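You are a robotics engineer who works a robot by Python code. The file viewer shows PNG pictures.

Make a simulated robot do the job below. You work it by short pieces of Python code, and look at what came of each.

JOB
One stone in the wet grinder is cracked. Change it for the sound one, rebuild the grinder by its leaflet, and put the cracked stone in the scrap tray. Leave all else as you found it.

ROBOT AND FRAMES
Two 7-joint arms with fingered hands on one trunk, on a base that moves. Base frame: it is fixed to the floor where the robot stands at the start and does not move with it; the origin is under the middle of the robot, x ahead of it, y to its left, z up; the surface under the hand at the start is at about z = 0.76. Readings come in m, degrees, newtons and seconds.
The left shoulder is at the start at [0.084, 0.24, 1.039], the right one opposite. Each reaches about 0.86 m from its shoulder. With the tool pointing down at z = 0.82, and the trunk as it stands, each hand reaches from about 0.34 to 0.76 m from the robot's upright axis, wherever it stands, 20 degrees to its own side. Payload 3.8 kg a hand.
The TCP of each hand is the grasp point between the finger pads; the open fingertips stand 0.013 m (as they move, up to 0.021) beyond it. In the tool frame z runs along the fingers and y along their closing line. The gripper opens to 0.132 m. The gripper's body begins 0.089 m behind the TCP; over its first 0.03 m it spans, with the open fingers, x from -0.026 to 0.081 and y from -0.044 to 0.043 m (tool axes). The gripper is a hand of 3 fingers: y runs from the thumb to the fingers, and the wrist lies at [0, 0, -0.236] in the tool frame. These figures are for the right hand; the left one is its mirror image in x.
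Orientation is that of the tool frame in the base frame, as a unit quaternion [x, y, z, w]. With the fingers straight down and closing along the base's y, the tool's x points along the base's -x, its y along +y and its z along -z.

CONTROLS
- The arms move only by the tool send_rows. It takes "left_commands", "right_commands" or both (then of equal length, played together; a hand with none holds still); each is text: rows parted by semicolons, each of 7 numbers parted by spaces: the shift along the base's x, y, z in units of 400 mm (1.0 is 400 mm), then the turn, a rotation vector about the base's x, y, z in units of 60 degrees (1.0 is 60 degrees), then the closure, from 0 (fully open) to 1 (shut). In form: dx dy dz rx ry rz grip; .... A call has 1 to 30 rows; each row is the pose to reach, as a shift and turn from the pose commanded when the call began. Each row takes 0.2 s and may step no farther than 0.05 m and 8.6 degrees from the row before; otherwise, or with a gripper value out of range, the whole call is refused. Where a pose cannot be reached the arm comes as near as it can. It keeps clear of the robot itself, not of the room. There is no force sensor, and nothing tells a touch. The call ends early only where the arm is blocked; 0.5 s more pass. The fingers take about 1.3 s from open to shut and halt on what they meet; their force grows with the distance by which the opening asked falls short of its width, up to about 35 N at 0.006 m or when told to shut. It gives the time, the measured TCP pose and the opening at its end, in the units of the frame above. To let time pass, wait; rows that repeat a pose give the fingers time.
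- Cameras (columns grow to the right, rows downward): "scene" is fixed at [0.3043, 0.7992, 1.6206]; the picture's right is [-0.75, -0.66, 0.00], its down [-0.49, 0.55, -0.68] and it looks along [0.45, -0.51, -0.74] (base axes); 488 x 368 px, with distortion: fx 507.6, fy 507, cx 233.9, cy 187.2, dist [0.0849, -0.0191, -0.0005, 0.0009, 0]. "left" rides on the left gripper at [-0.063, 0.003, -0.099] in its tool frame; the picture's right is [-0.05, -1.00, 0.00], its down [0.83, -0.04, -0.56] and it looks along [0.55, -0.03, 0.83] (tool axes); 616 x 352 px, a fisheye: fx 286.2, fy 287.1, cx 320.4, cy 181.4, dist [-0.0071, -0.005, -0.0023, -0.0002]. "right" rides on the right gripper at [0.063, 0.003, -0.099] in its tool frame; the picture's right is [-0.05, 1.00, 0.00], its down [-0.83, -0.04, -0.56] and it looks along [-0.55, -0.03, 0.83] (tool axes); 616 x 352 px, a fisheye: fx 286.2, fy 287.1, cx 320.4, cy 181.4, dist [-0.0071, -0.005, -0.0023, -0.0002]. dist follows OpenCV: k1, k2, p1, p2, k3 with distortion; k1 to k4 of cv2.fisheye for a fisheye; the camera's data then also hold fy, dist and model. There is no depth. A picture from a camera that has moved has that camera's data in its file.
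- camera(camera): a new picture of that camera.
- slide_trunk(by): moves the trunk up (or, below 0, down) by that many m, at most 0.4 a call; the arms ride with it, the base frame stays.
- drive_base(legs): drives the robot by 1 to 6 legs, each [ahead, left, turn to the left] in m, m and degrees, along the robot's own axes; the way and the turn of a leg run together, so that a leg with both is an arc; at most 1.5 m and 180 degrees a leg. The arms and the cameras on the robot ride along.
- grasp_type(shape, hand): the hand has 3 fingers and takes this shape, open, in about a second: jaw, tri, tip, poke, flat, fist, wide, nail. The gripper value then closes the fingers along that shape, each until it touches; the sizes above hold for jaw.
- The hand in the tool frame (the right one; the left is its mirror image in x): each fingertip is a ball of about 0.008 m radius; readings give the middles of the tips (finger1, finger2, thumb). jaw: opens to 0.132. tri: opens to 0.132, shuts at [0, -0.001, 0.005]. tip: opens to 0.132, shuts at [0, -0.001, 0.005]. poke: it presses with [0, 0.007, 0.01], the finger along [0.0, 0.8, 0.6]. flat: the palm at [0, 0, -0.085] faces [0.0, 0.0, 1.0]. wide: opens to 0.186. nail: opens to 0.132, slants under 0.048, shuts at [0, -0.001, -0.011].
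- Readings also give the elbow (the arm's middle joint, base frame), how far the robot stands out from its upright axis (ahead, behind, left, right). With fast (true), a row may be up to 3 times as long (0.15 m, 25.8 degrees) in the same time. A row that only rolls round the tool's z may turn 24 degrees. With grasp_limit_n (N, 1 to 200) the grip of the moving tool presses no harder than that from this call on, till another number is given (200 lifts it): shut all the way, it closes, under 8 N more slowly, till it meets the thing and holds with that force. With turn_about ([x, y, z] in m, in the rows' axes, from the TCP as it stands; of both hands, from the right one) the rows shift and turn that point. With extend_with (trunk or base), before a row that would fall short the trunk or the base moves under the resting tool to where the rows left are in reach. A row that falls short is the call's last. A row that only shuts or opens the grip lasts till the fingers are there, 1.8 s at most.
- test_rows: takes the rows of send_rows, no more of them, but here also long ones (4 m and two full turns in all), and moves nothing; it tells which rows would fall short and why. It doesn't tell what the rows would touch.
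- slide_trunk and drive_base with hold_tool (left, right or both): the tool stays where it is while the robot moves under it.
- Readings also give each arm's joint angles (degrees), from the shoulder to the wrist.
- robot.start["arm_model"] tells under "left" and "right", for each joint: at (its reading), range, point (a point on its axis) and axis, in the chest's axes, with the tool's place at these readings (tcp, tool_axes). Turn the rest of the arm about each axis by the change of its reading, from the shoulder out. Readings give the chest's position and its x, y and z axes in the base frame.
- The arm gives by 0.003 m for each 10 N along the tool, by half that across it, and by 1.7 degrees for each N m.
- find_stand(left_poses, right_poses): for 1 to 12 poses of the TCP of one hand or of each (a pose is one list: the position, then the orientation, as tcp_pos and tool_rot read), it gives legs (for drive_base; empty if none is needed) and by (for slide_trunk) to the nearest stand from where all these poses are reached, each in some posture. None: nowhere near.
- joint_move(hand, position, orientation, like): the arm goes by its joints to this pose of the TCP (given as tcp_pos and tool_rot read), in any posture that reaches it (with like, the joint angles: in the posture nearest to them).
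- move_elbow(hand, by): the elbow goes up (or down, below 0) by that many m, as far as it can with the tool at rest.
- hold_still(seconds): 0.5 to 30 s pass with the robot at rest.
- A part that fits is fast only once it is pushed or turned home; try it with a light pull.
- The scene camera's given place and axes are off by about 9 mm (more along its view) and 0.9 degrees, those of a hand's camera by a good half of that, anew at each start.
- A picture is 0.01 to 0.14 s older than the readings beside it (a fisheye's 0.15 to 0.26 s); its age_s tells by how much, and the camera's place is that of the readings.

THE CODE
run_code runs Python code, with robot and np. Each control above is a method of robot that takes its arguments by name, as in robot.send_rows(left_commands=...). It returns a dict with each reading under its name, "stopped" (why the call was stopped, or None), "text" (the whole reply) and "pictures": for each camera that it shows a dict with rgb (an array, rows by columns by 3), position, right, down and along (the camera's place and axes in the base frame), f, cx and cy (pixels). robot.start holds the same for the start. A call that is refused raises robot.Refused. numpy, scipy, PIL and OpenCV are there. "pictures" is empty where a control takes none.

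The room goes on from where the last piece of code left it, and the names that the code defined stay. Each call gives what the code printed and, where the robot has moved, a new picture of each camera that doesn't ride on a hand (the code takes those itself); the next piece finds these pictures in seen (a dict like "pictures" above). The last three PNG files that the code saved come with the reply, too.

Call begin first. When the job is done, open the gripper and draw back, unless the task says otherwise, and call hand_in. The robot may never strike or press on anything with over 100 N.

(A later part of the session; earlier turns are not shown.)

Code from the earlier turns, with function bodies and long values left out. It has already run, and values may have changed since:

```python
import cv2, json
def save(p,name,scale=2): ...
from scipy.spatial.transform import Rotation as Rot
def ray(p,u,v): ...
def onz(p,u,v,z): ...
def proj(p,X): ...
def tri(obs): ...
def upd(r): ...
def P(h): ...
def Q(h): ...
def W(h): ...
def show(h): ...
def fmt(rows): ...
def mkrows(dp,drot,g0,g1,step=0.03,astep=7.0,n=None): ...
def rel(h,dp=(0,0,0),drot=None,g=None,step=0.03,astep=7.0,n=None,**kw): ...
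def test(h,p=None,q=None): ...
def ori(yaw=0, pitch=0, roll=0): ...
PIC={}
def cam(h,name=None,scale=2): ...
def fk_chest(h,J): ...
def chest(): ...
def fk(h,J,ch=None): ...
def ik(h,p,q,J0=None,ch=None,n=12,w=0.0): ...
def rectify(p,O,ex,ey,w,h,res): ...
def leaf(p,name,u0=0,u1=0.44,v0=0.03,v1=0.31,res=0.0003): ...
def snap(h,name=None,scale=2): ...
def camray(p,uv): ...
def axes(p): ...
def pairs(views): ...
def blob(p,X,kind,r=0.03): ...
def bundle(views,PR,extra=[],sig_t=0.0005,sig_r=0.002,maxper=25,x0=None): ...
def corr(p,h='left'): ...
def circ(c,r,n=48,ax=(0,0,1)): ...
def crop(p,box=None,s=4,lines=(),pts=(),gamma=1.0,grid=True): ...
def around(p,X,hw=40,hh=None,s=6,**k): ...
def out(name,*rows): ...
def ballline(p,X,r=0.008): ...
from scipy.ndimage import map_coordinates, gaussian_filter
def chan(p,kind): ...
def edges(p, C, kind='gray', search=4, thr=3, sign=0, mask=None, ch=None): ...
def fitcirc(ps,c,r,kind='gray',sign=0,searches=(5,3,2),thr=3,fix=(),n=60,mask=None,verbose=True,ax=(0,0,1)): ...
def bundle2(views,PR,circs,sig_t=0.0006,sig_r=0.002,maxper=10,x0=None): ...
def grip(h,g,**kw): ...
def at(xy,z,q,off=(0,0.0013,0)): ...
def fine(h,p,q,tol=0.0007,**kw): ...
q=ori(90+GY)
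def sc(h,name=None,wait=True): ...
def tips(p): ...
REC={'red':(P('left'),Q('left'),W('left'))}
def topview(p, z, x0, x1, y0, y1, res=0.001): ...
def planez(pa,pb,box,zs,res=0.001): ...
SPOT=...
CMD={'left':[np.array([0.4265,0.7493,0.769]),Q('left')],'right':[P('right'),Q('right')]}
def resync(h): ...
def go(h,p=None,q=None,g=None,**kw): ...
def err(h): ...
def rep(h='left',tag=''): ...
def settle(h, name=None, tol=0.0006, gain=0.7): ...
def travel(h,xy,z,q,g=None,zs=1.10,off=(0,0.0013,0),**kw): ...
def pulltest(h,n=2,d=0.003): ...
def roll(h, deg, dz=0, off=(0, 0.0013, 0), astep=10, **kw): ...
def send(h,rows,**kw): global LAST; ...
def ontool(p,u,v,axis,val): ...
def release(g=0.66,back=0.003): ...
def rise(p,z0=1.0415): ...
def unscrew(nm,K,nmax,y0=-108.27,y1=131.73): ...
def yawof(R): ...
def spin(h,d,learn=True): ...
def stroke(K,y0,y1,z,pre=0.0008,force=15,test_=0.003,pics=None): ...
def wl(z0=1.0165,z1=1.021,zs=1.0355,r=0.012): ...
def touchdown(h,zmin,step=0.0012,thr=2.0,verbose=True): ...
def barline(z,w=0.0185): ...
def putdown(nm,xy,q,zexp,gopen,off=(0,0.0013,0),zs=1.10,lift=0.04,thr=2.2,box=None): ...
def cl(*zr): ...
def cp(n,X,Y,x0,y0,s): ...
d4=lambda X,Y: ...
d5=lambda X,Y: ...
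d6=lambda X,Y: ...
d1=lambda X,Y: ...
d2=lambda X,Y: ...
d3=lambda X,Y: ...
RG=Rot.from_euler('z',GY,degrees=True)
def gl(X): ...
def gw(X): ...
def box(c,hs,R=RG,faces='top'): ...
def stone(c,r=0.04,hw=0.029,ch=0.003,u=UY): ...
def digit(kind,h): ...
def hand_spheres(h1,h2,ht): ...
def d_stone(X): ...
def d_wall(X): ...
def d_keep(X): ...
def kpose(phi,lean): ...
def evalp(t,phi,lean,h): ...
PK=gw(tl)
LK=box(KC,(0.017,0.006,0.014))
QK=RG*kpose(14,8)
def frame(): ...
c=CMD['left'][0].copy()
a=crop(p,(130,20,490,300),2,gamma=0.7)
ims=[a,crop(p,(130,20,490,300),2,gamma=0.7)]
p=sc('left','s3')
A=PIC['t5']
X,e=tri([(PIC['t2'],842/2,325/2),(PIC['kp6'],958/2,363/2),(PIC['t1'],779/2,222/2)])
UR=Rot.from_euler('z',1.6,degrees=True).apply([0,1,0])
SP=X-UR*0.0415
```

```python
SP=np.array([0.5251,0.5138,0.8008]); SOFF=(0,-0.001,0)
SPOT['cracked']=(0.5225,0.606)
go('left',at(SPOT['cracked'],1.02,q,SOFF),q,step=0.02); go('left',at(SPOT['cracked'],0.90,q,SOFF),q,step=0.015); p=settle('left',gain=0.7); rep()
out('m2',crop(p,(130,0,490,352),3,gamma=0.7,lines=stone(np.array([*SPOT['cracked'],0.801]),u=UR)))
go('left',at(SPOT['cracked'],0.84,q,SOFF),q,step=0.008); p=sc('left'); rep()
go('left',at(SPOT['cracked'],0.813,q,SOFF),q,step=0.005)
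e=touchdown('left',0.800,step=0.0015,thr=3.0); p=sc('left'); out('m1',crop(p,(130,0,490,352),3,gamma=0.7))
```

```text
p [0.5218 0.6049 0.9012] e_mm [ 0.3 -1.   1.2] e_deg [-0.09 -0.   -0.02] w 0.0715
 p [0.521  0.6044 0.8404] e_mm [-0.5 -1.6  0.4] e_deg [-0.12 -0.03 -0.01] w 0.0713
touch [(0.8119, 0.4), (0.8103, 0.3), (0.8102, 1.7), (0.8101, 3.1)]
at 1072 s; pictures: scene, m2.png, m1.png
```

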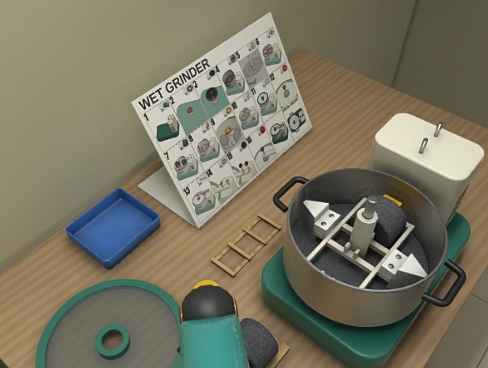

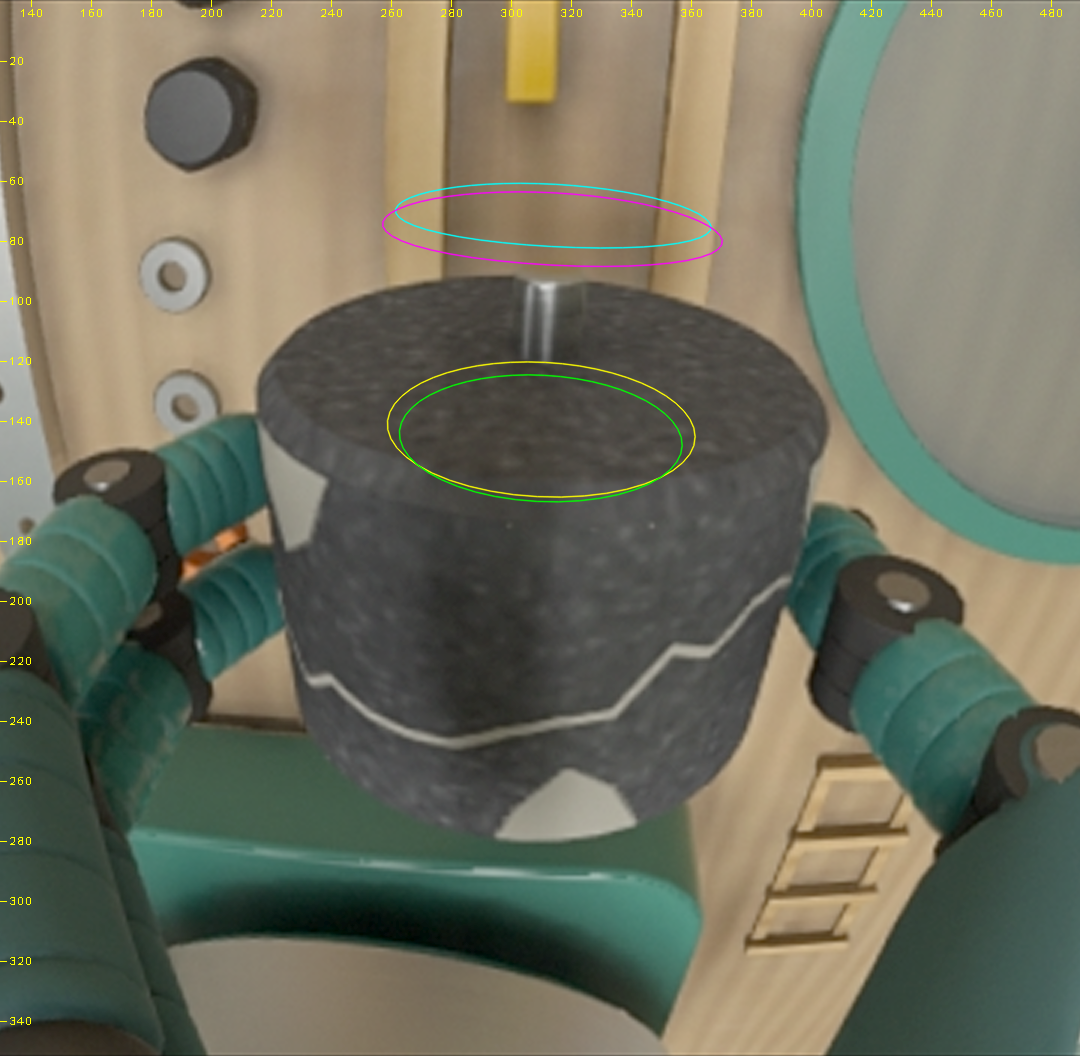

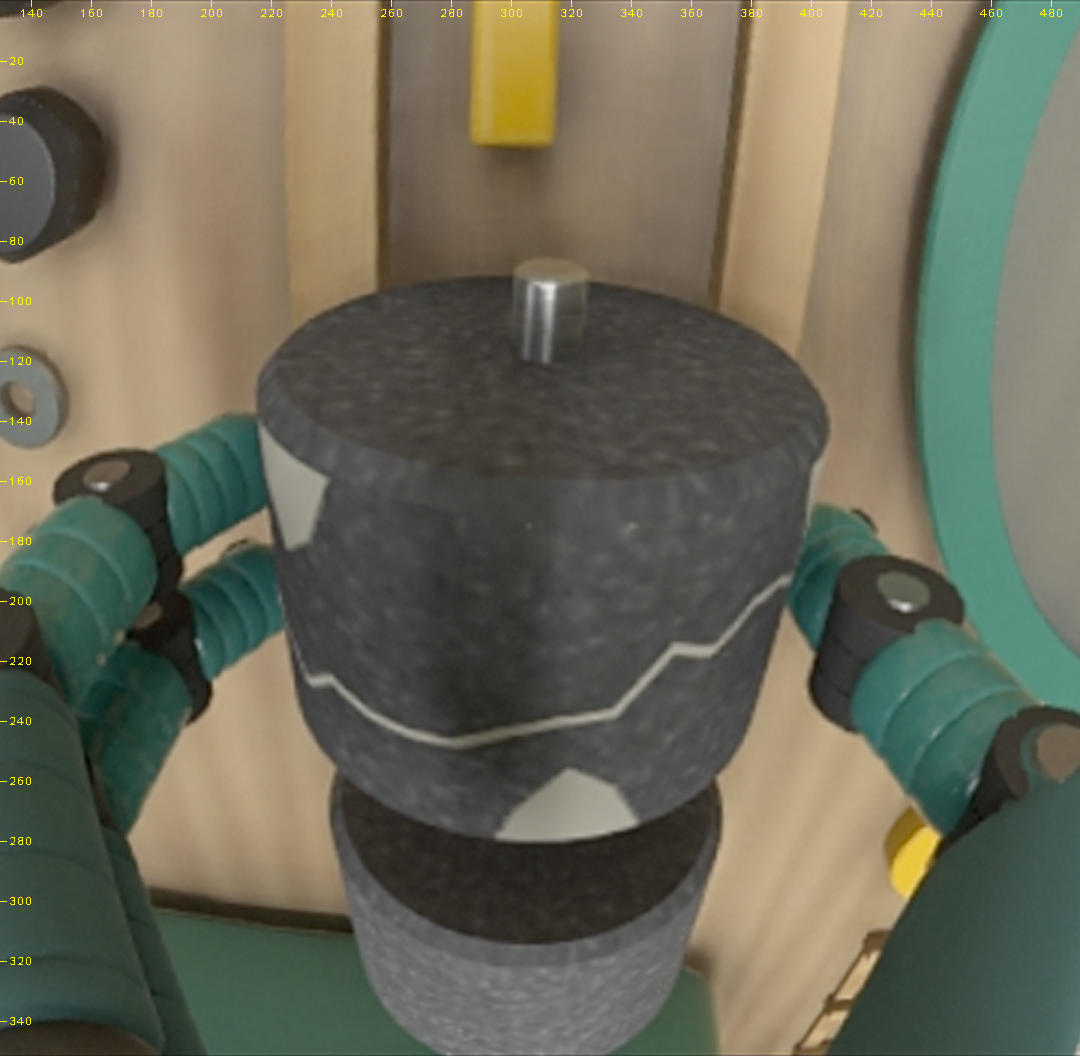

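```python
rel('left',(0,0,0.001)); grip('left',0.27); p=sc('left','cr_put'); rep(); a=crop(p,(130,0,490,352),2,gamma=0.7)
rel('left',(0,0,0.075),step=0.015)
go('left',at(SP[:2],0.885,q,SOFF),q,step=0.02); p=settle('left','sp0',gain=0.7); rep(); b=crop(p,(130,0,490,352),2,gamma=0.7,lines=stone(SP,u=UR)[:3])
go('left',at(SP[:2],0.8095,q,SOFF),q,step=0.01); p=sc('left','sp1'); rep()
out('m1',[a,b]); out('m2',[crop(p,(190,60,430,300),3,gamma=0.7,lines=stone(SP,u=UR)[:3]),crop(PIC['s3'],(190,60,430,300),3,gamma=0.7)])
```

```text
p [0.5203 0.6043 0.8078] e_mm [-1.2 -1.7 -0.2] e_deg [-0.16 -0.04 -0.06] w 0.0935
 p [0.5233 0.5128 0.8848] e_mm [-0.8 -1.  -0.2] e_deg [-0.08 -0.02 -0.02] w 0.0937
 p [0.5238 0.514  0.8094] e_mm [-0.3  0.2 -0.1] e_deg [-0.09 -0.01  0.01] w 0.0937
at 1081 s; pictures: scene, m1.png, m2.png
```

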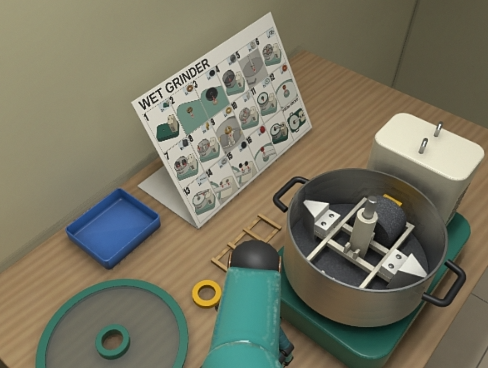

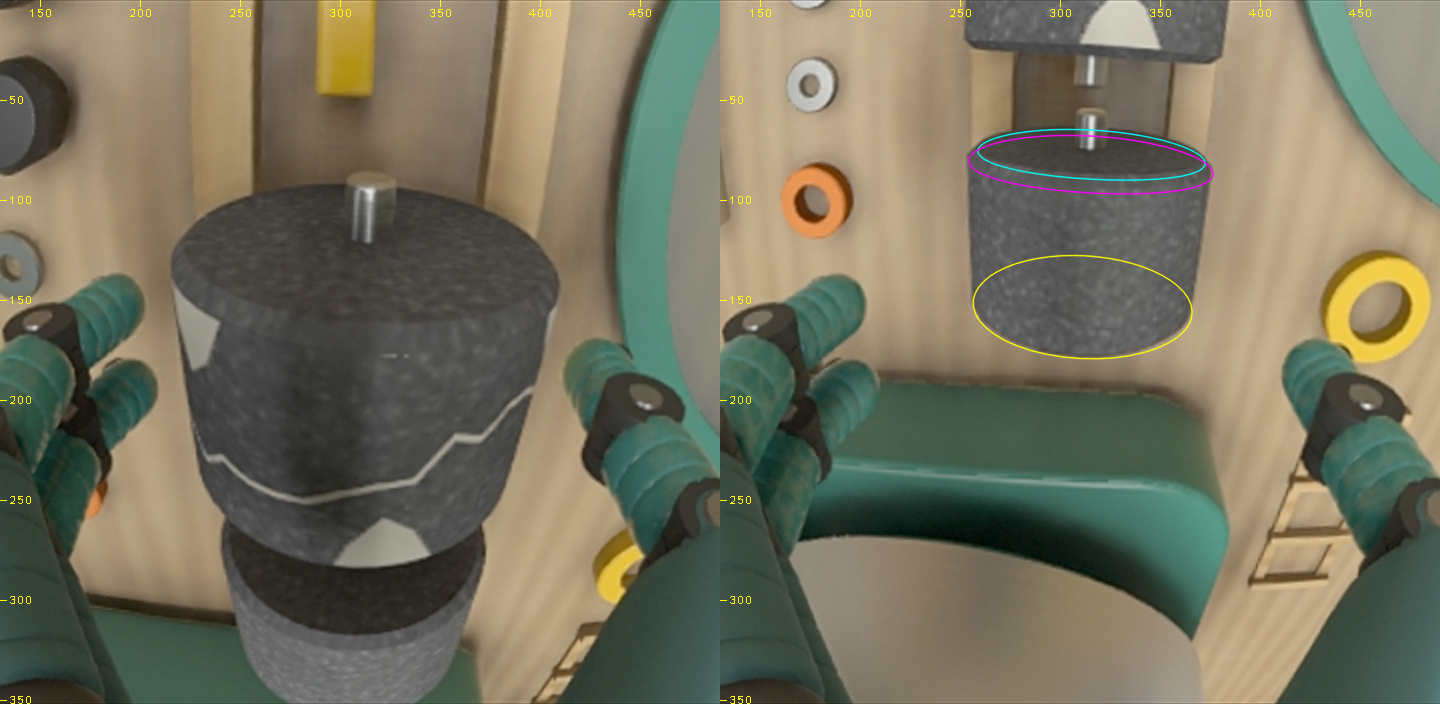

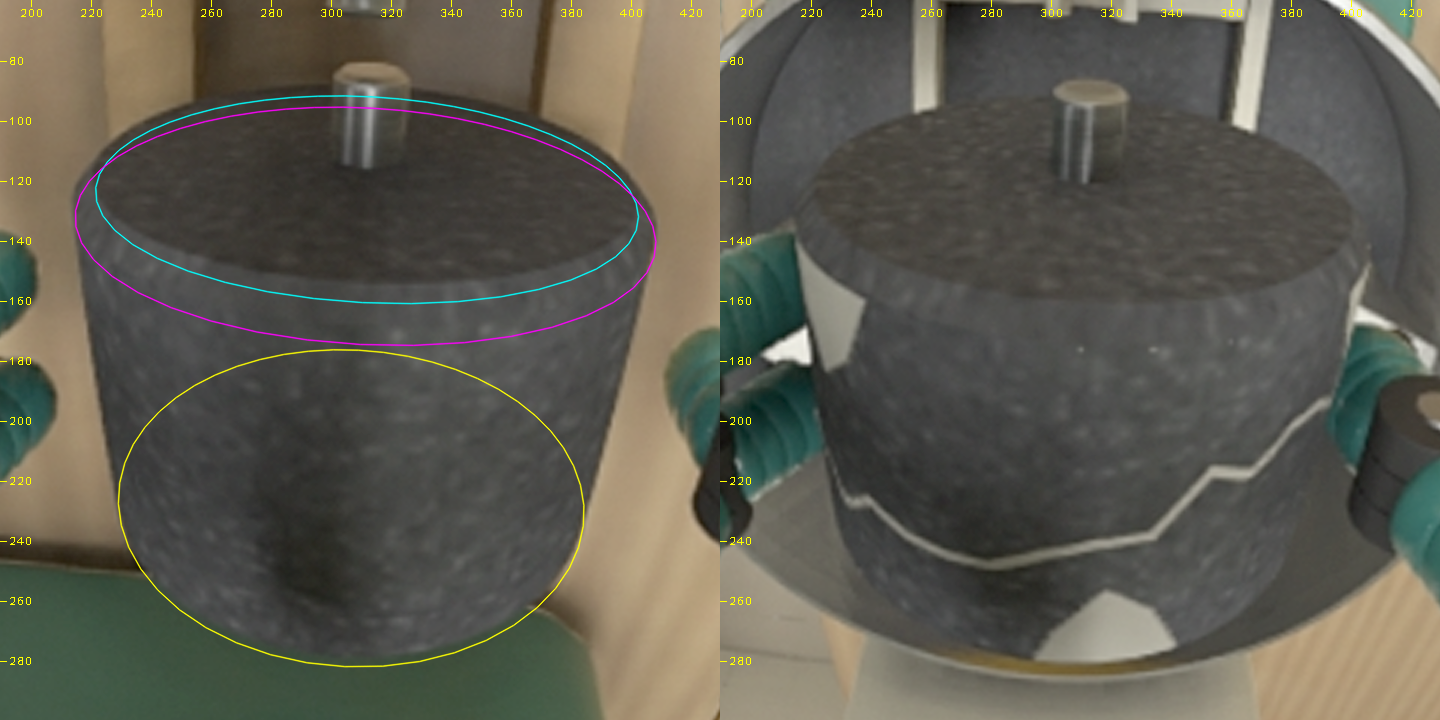

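```python
rel('left',(0,0.0018,0)); grip('left',1.0,grasp_limit_n=35); p=sc('left','sp2'); rep(); print(p['ft'])
rel('left',(0,0,0.02),step=0.004); rel('left',(0,0,0.06),step=0.012); p=sc('left','sp3'); rep(); print(p['ft'])
out('m2',[crop(p,(190,60,430,300),3,gamma=0.7),crop(PIC['s3'],(190,60,430,300),3,gamma=0.7)])
```

```text
p [0.5248 0.5139 0.8096] e_mm [ 0.7 -1.7  0.1] e_deg [-0.2  -0.01 -0.01] w 0.0713
[[-0.0115, 0.0425, 0.0052], [0.0122, 0.0443, 0.0057], [-0.0002, -0.0458, 0.0042]]
 p [0.5244 0.5157 0.8886] e_mm [ 0.3  0.1 -0.9] e_deg [-0.13 -0.02 -0.06] w 0.0713
[[-0.0115, 0.0425, 0.0052], [0.0122, 0.0443, 0.0057], [-0.0002, -0.0458, 0.0042]]
at 1089 s; pictures: scene, m2.png
```

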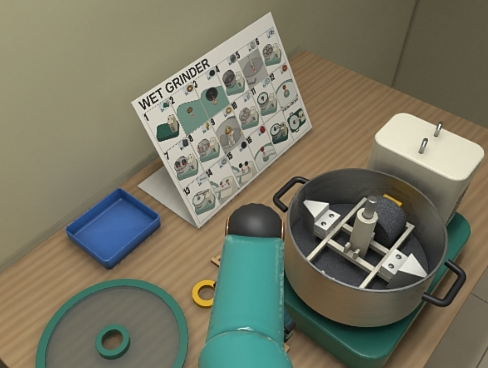

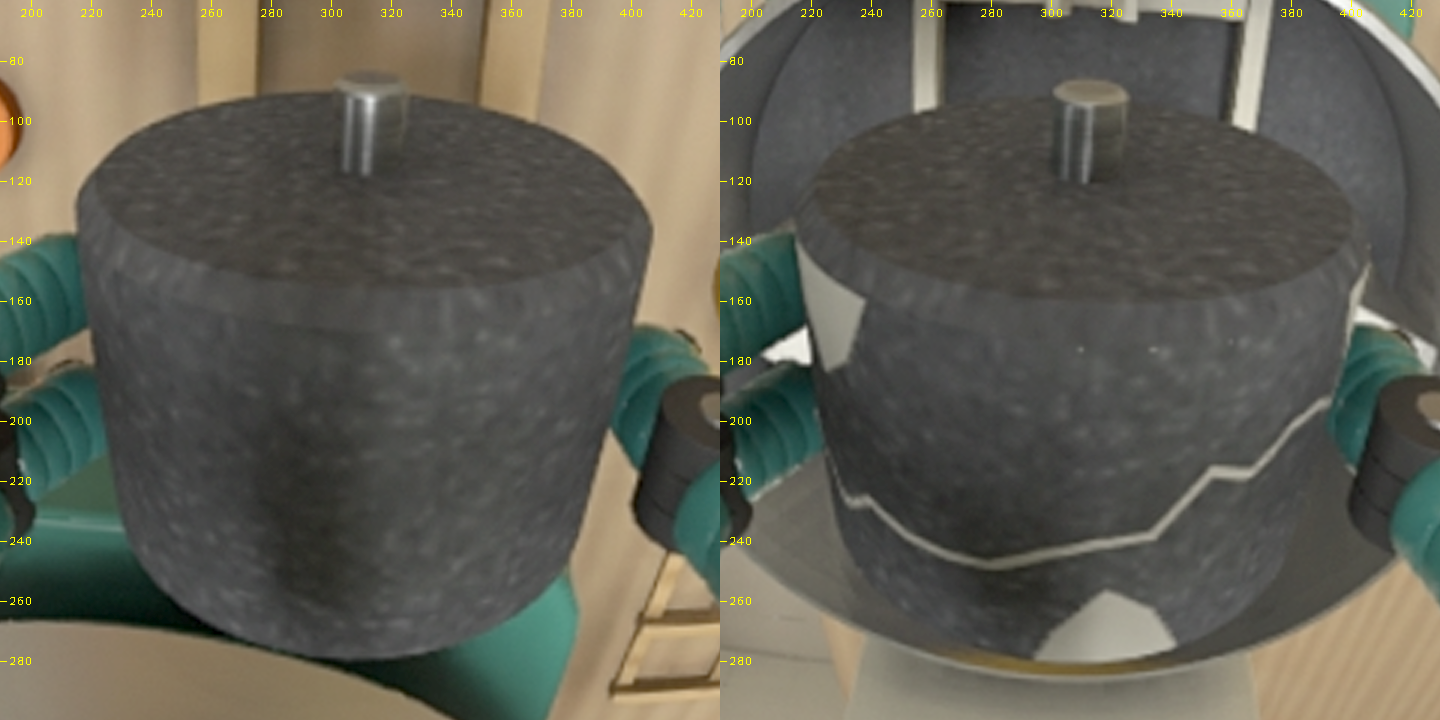

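```python
def register(pref,pcur,z,boxl,mask=None,res=0.00025,rng=0.005,frame=gw,kind='gray',show_=None):
    # shift (base frame) of a flat feature at height z as seen in pcur, against pref
    x0,x1,y0,y1=boxl; O=frame([x0,y0,z]); ex=frame([1,0,0])-frame([0,0,0]); ey=frame([0,1,0])-frame([0,0,0])
    def im(p,m):
        a=rectify(p,O-ex*m-ey*m,ex,ey,x1-x0+2*m+1e-9,y1-y0+2*m+1e-9,res).astype(np.float32)
        g=np.log(a.mean(-1)+10); return np.dstack(np.gradient(gaussian_filter(g,1.5))).astype(np.float32),a
    (A,a0),(B,b0)=im(pref,0),im(pcur,rng)
    M=np.ones(A.shape[:2],np.float32)
    if mask is not None:
        xs,ys=np.meshgrid(x0+np.arange(A.shape[1])*res,y0+np.arange(A.shape[0])*res); M=mask(xs,ys).astype(np.float32)
    S_=cv2.matchTemplate(B,A*M[...,None],cv2.TM_CCORR); N=np.sqrt(cv2.matchTemplate((B*B).sum(-1),M,cv2.TM_CCORR)*((A*M[...,None])**2).sum())
    S_=S_/(N+1e-9); j,i=np.unravel_index(np.argmax(S_),S_.shape)
    d=ex*(i*res-rng)+ey*(j*res-rng)
    if show_: out(show_,a0.astype(np.uint8),b0[j:j+A.shape[0],i:i+A.shape[1]].astype(np.uint8))
    return d,float(S_[j,i])
def framefix(p,ref='s2'):
    d,s=register(PIC[ref],p,0.9085,(-0.056,0.058,0.088,0.107),mask=lambda x,y:(abs(x-0.002)>0.016)&((y>0.0905)|(abs(x)>0.044)))
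    need=(PIC[ref]['tcp']+d-p['tcp'])[:2]; print('frame seen at',d[:2]*1000,'score',round(s,2),'need mm',need*1000); return need
go('left',(0.524,0.50,1.05),q,step=0.02); tgt=REC['stone'][0]+[0,0.0025,0]
go('left',[tgt[0],tgt[1],1.05],q,step=0.02); p=settle('left',gain=0.7); n=framefix(p)
go('left',[tgt[0],tgt[1],0.99],q,step=0.01); p=sc('left'); rep(); n=framefix(p); a=crop(p,(160,20,460,200),4,gamma=0.7,lines=frame())
rel('left',(n[0],n[1]+0.001,0)); rel('left',(0,0,-0.03),step=0.006); p=sc('left'); rep(); n=framefix(p)
out('m1',a,crop(p,(160,20,460,200),4,gamma=0.7,lines=frame()))
```

```text
frame seen at [-0.5073  0.2348] score 0.75 need mm [-1.2504 -2.298 ]
 p [0.4765 0.3564 0.9908] e_mm [0.4 0.4 0.8] e_deg [-0.08 -0.02  0.14] w 0.0713
frame seen at [-0.4771 -0.7648] score 0.86 need mm [-0.86   -3.6407]
 p [0.4756 0.3532 0.9613] e_mm [ 0.4 -0.2  1.3] e_deg [-0.09  0.07  0.02] w 0.0713
frame seen at [ 0.5149 -0.4847] score 0.81 need mm [ 1.0213 -0.1484]
at 1100 s; pictures: scene, m1.png
```

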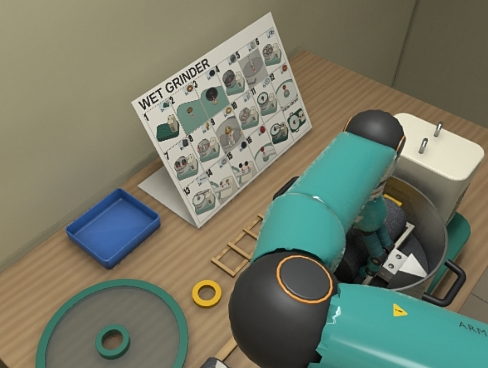

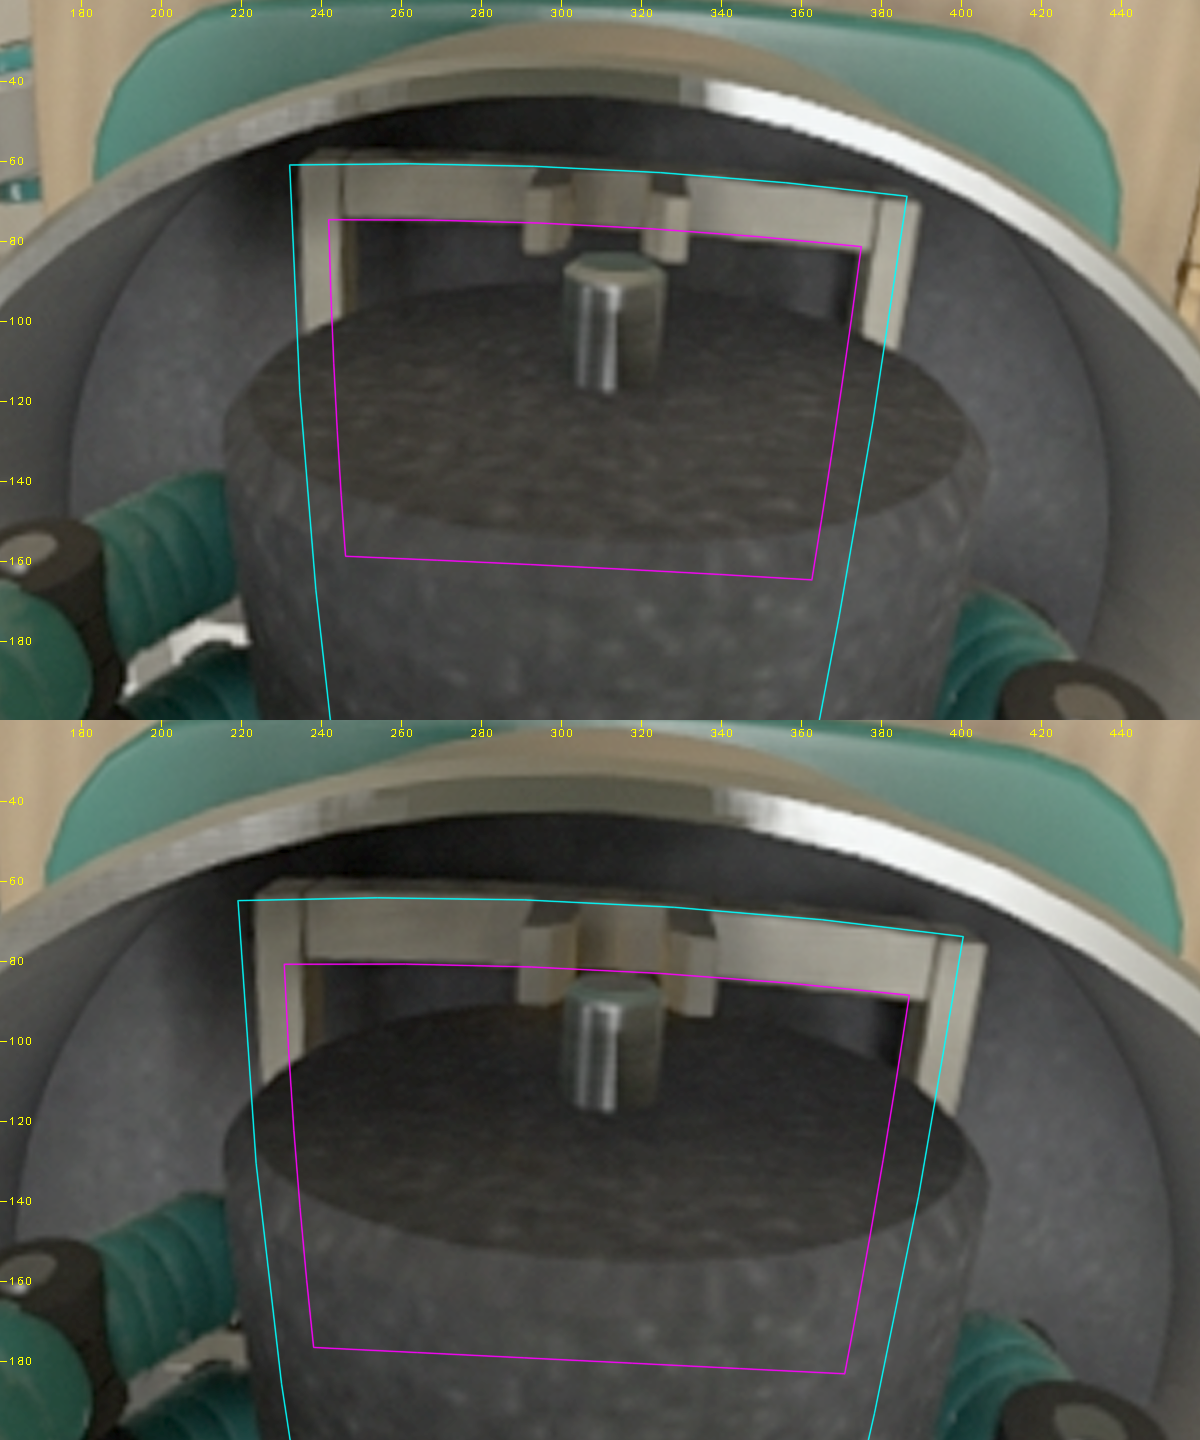

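```python
rel('left',(0.0008,-0.0002,0)); rel('left',(0,0,-0.018),step=0.003); p=sc('left'); rep(); n=framefix(p); a=crop(p,(190,50,430,190),3,gamma=0.7)
assert err('left')[0][2]<3
rel('left',(n[0]*0.7,(n[1]-0.0004)*0.7,0)); rel('left',(0,0,-0.007),step=0.002); p=sc('left'); rep(); n=framefix(p); b=crop(p,(190,50,430,190),3,gamma=0.7)
assert err('left')[0][2]<3
e=touchdown('left',0.917,step=0.0015,thr=3.0); p=sc('left','sp4'); n=framefix(p); rep()
out('m1',[a,b],[crop(p,(190,50,430,190),3,gamma=0.7),crop(PIC['s2'],(190,50,430,190),3,gamma=0.7)])
```

```text
p [0.4772 0.3536 0.9425] e_mm [1.2 0.4 0.5] e_deg [-0.11 -0.02  0.03] w 0.0713
frame seen at [0.9995 0.0302] score 0.91 need mm [-0.121  -0.0166]
 p [0.476  0.3528 0.9356] e_mm [-0.  -0.1  0.6] e_deg [-0.12 -0.04  0.05] w 0.0712
frame seen at [-0.0075  0.2499] score 0.91 need mm [0.1433 1.012 ]
touch [(0.9346, 1.1), (0.9324, 0.4), (0.9321, 1.6), (0.9302, 1.2), (0.9287, 1.2), (0.9262, 0.2), (0.9257, 1.2), (0.9252, 2.2), (0.9245, 3.0), (0.9243, 4.3)]
frame seen at [1.4918 0.2952] score 0.83 need mm [1.5224 1.0756]
 p [0.4761 0.3528 0.9244] e_mm [ 0.1 -0.1  4.4] e_deg [-0.13 -0.   -0.13] w 0.0708
at 1114 s; pictures: scene, m1.png
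```

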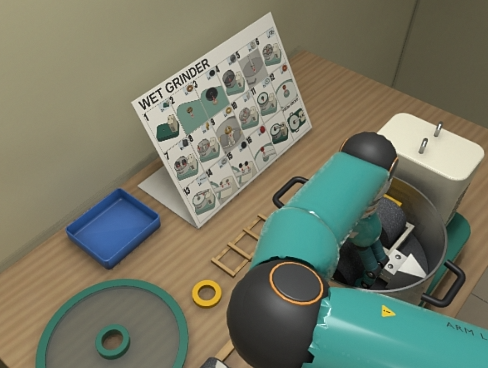

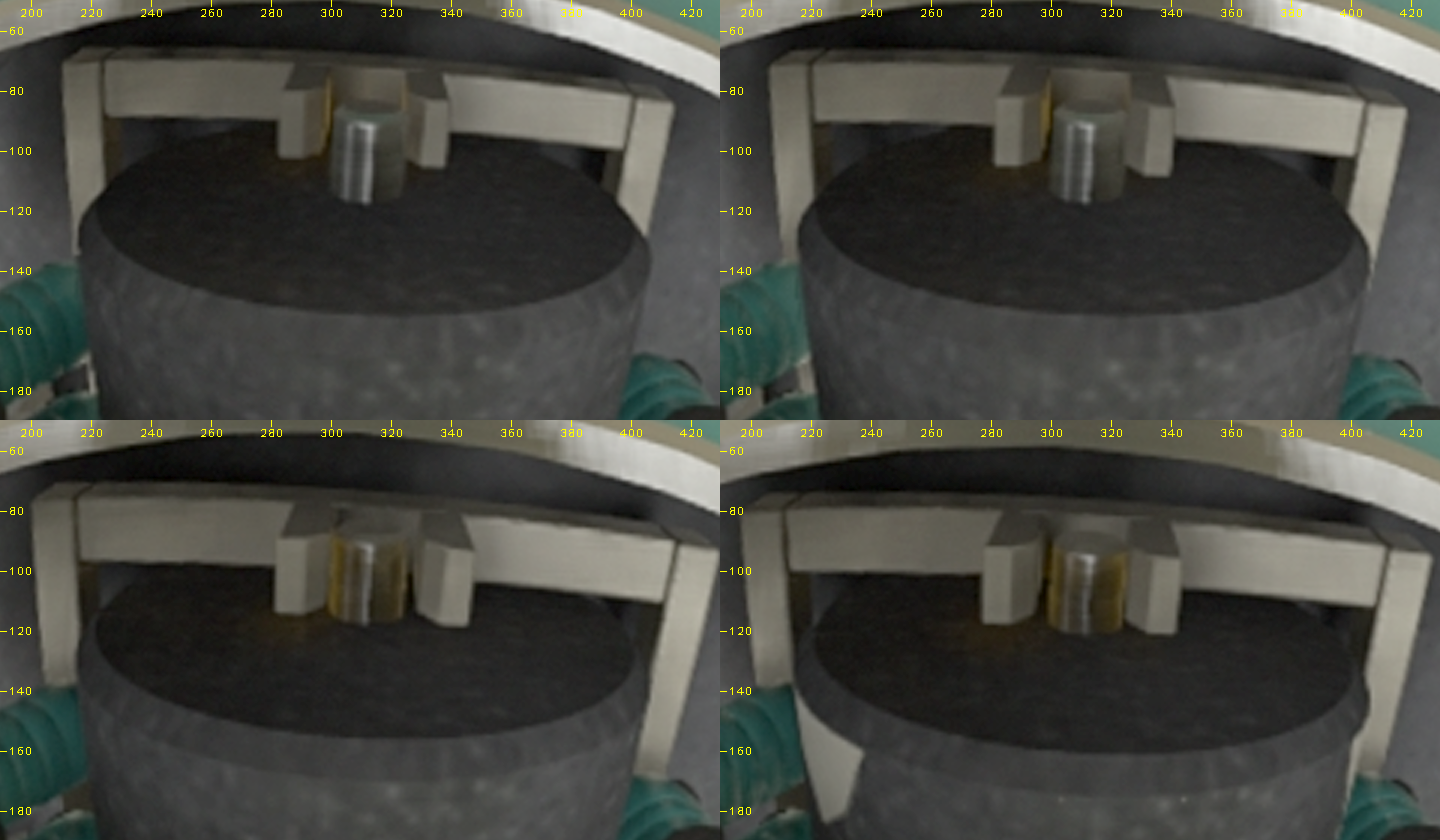

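```python
rel('left',(0,0,0.003))
grip('left',0.27)
p=sc('left','sp5'); rep()
rel('left',(0,0,0.06),step=0.012)
rel('left',(0,0,0.08),step=0.03)
p2=sc('left','sp6'); rep()
out('o1',[crop(p,s=2)],[crop(p2,s=2)])
```

```text
 p [0.4758 0.3532 0.9256] e_mm [-0.2  0.3  2.6] e_deg [-0.11  0.02 -0.05] w 0.095
 p [0.474  0.3529 1.0641] e_mm [-1.9  0.   1.1] e_deg [-0.08  0.01 -0.04] w 0.095
at 1120 s; pictures: scene, o1.png
```

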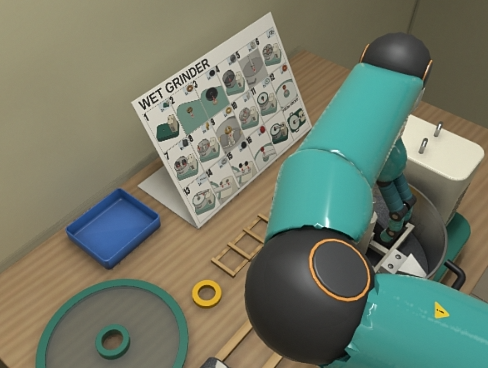

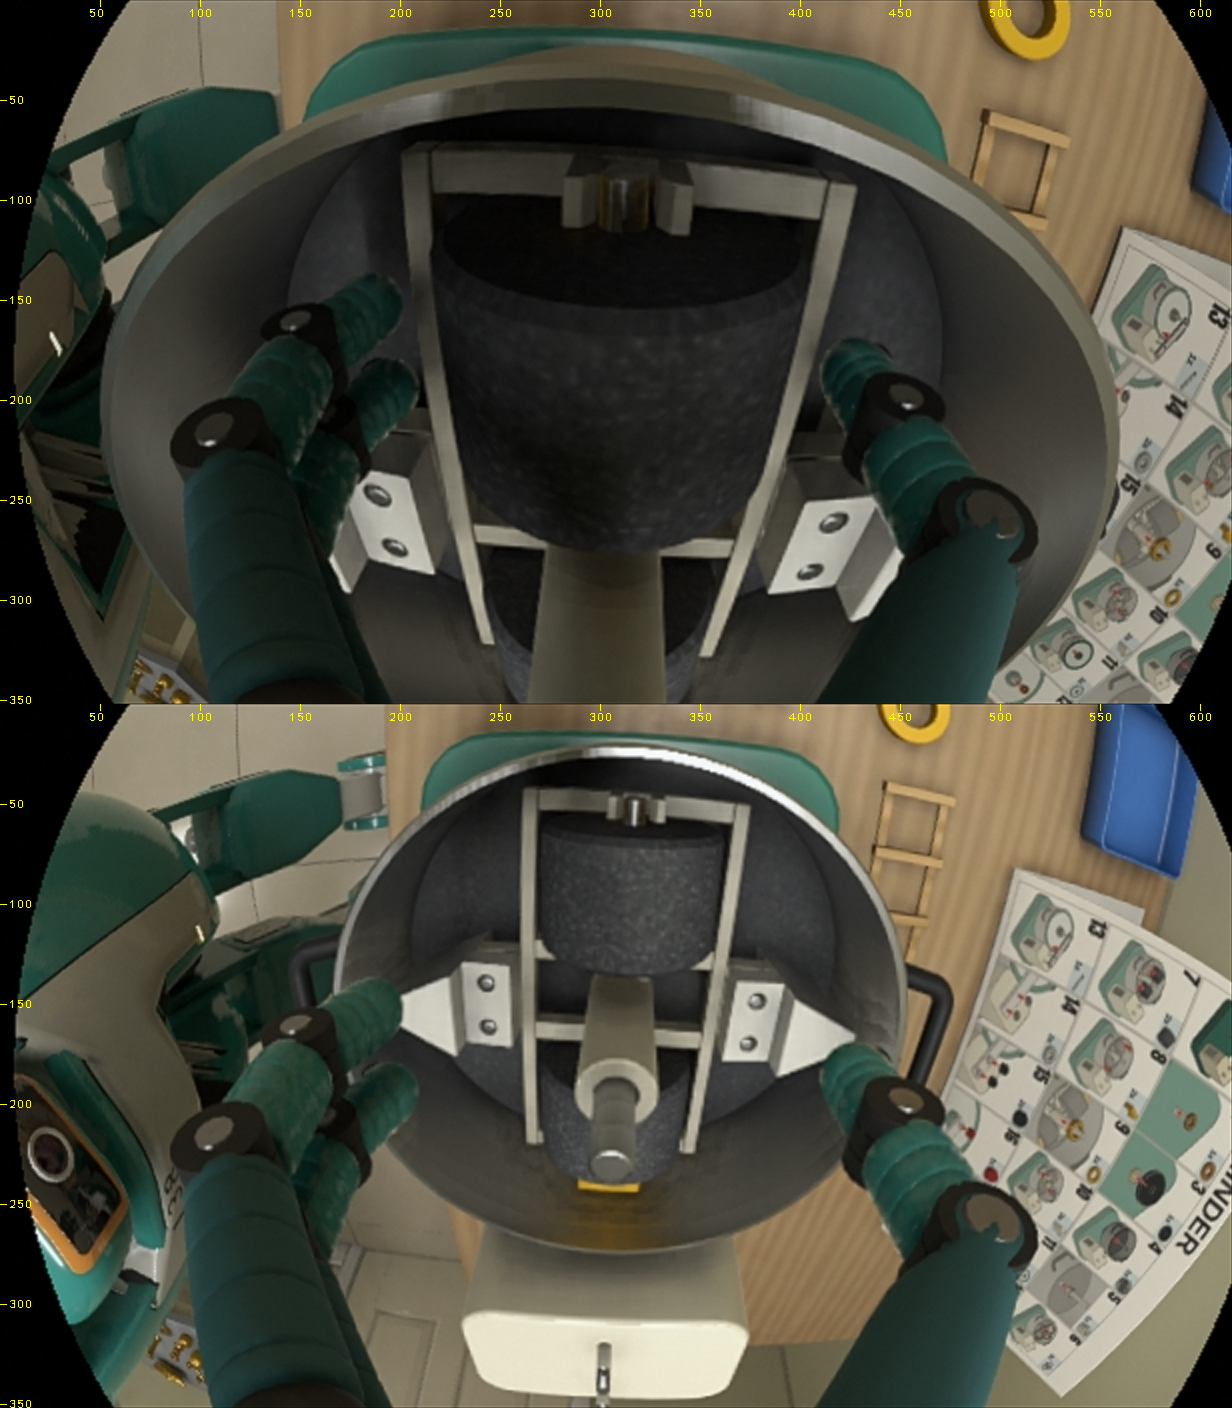

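```python
for n in ['s0','s1','s2','s3','sp5','sp6','kp0','kp1','kp2','kp3','kp4','kp5','kp6','kp_put0','kp_put1','kp_put2']: print(n,PIC[n]['tcp'].round(4))
S=stone(gw([0,0.060,0.916]))
out('o1',[crop(PIC['s2'],(190,50,440,300),3,lines=S,gamma=0.6),crop(PIC['sp5'],(190,50,440,300),3,lines=S,gamma=0.6)])
framefix(PIC['sp5'])
```

```text
s0 [0.4726 0.3527 0.9851]
s1 [0.4765 0.3536 0.9229]
s2 [0.4761 0.3536 0.9233]
s3 [0.476  0.3566 1.0509]
sp5 [0.4758 0.3532 0.9256]
sp6 [0.474  0.3529 1.0641]
kp0 [0.4623 0.3828 0.9761]
kp1 [0.4626 0.3833 0.9403]
kp2 [0.4624 0.3832 0.9405]
kp3 [0.4627 0.384  0.9392]
kp4 [0.4636 0.3816 0.9395]
kp5 [0.4614 0.382  1.0401]
kp6 [0.5094 0.6897 0.8614]
kp_put0 [0.5042 0.6862 0.7855]
kp_put1 [0.5052 0.685  0.7903]
kp_put2 [0.5053 0.6846 0.8358]
frame seen at [0.9844 0.53  ] score 0.85 need mm [1.3435 0.8826]
at 1120 s; pictures: o1.png
```

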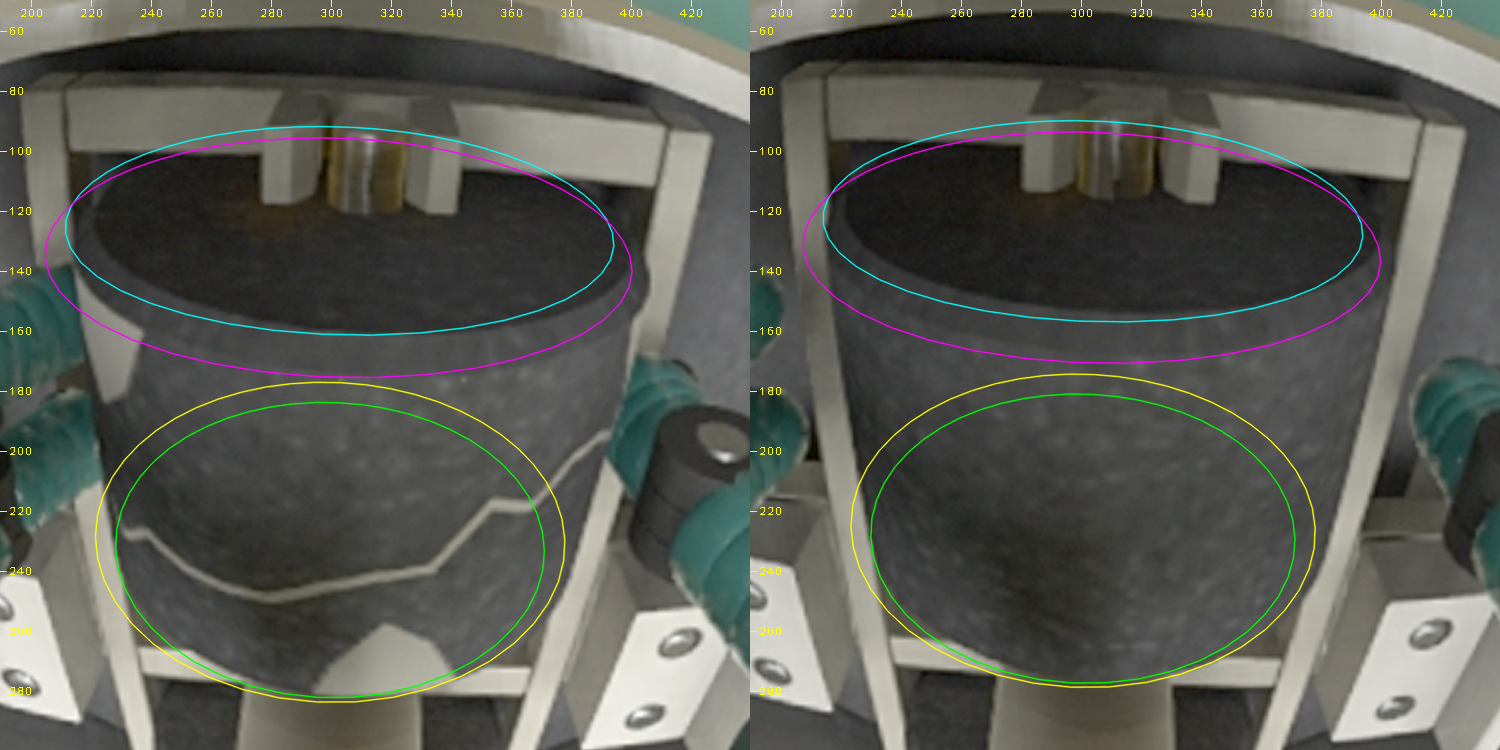

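```python
out('o1',[crop(PIC['kp4'],(150,60,470,300),2.3,gamma=0.7),crop(PIC['kp5'],(150,60,470,300),2.3,gamma=0.7)],[crop(PIC['kp_put0'],(150,60,470,300),2.3,gamma=0.7),crop(PIC['kp_put2'],(150,30,470,270),2.3,gamma=0.7)])
out('o2',crop(PIC['cr_put'],s=2),crop(PIC['sp0'],s=2))
for n in ['cr_put','sp0','sp1','sp2','sp3','sp4']: print(n,PIC[n]['tcp'].round(4))
print(LK if 'LK' in globals() else None, PK, QK.as_matrix(), RG)
```

```text
cr_put [0.5203 0.6043 0.8078]
sp0 [0.5233 0.5128 0.8848]
sp1 [0.5238 0.514  0.8094]
sp2 [0.5248 0.5139 0.8096]
sp3 [0.5244 0.5157 0.8886]
sp4 [0.4761 0.3528 0.9244]
[array([[0.49  , 0.397 , 0.943 ],
       [0.4901, 0.3946, 0.943 ],
       [0.4901, 0.3922, 0.943 ],
       [0.4902, 0.3898, 0.943 ],
       [0.4903, 0.3874, 0.943 ],
       [0.4903, 0.385 , 0.943 ],
       [0.4903, 0.385 , 0.943 ],
       [0.4835, 0.3848, 0.943 ],
       [0.4768, 0.3846, 0.943 ],
       [0.47  , 0.3844, 0.943 ],
       [0.4632, 0.3842, 0.943 ],
       [0.4564, 0.384 , 0.943 ],
       [0.4564, 0.384 , 0.943 ],
       [0.4563, 0.3864, 0.943 ],
       [0.4562, 0.3888, 0.943 ],
       [0.4561, 0.3912, 0.943 ],
       [0.4561, 0.3936, 0.943 ],
       [0.456 , 0.396 , 0.943 ],
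       [0.456 , 0.396 , 0.943 ],
       [0.4628, 0.3962, 0.943 ],
       [0.4696, 0.3964, 0.943 ],
       [0.4764, 0.3966, 0.943 ],
       [0.4832, 0.3968, 0.943 ],
       [0.49  , 0.397 , 0.943 ]])] [0.4623 0.3835 0.9408] [[ 0.2708 -0.9626 -0.0042]
 [-0.9531 -0.2688  0.1391]
 [-0.135  -0.0337 -0.9903]] Rotation.from_matrix(array([[ 0.9995, -0.0302,  0.    ],
                            [ 0.0302,  0.9995,  0.    ],
                            [ 0.    ,  0.    ,  1.    ]]))
at 1120 s; pictures: o1.png, o2.png
```

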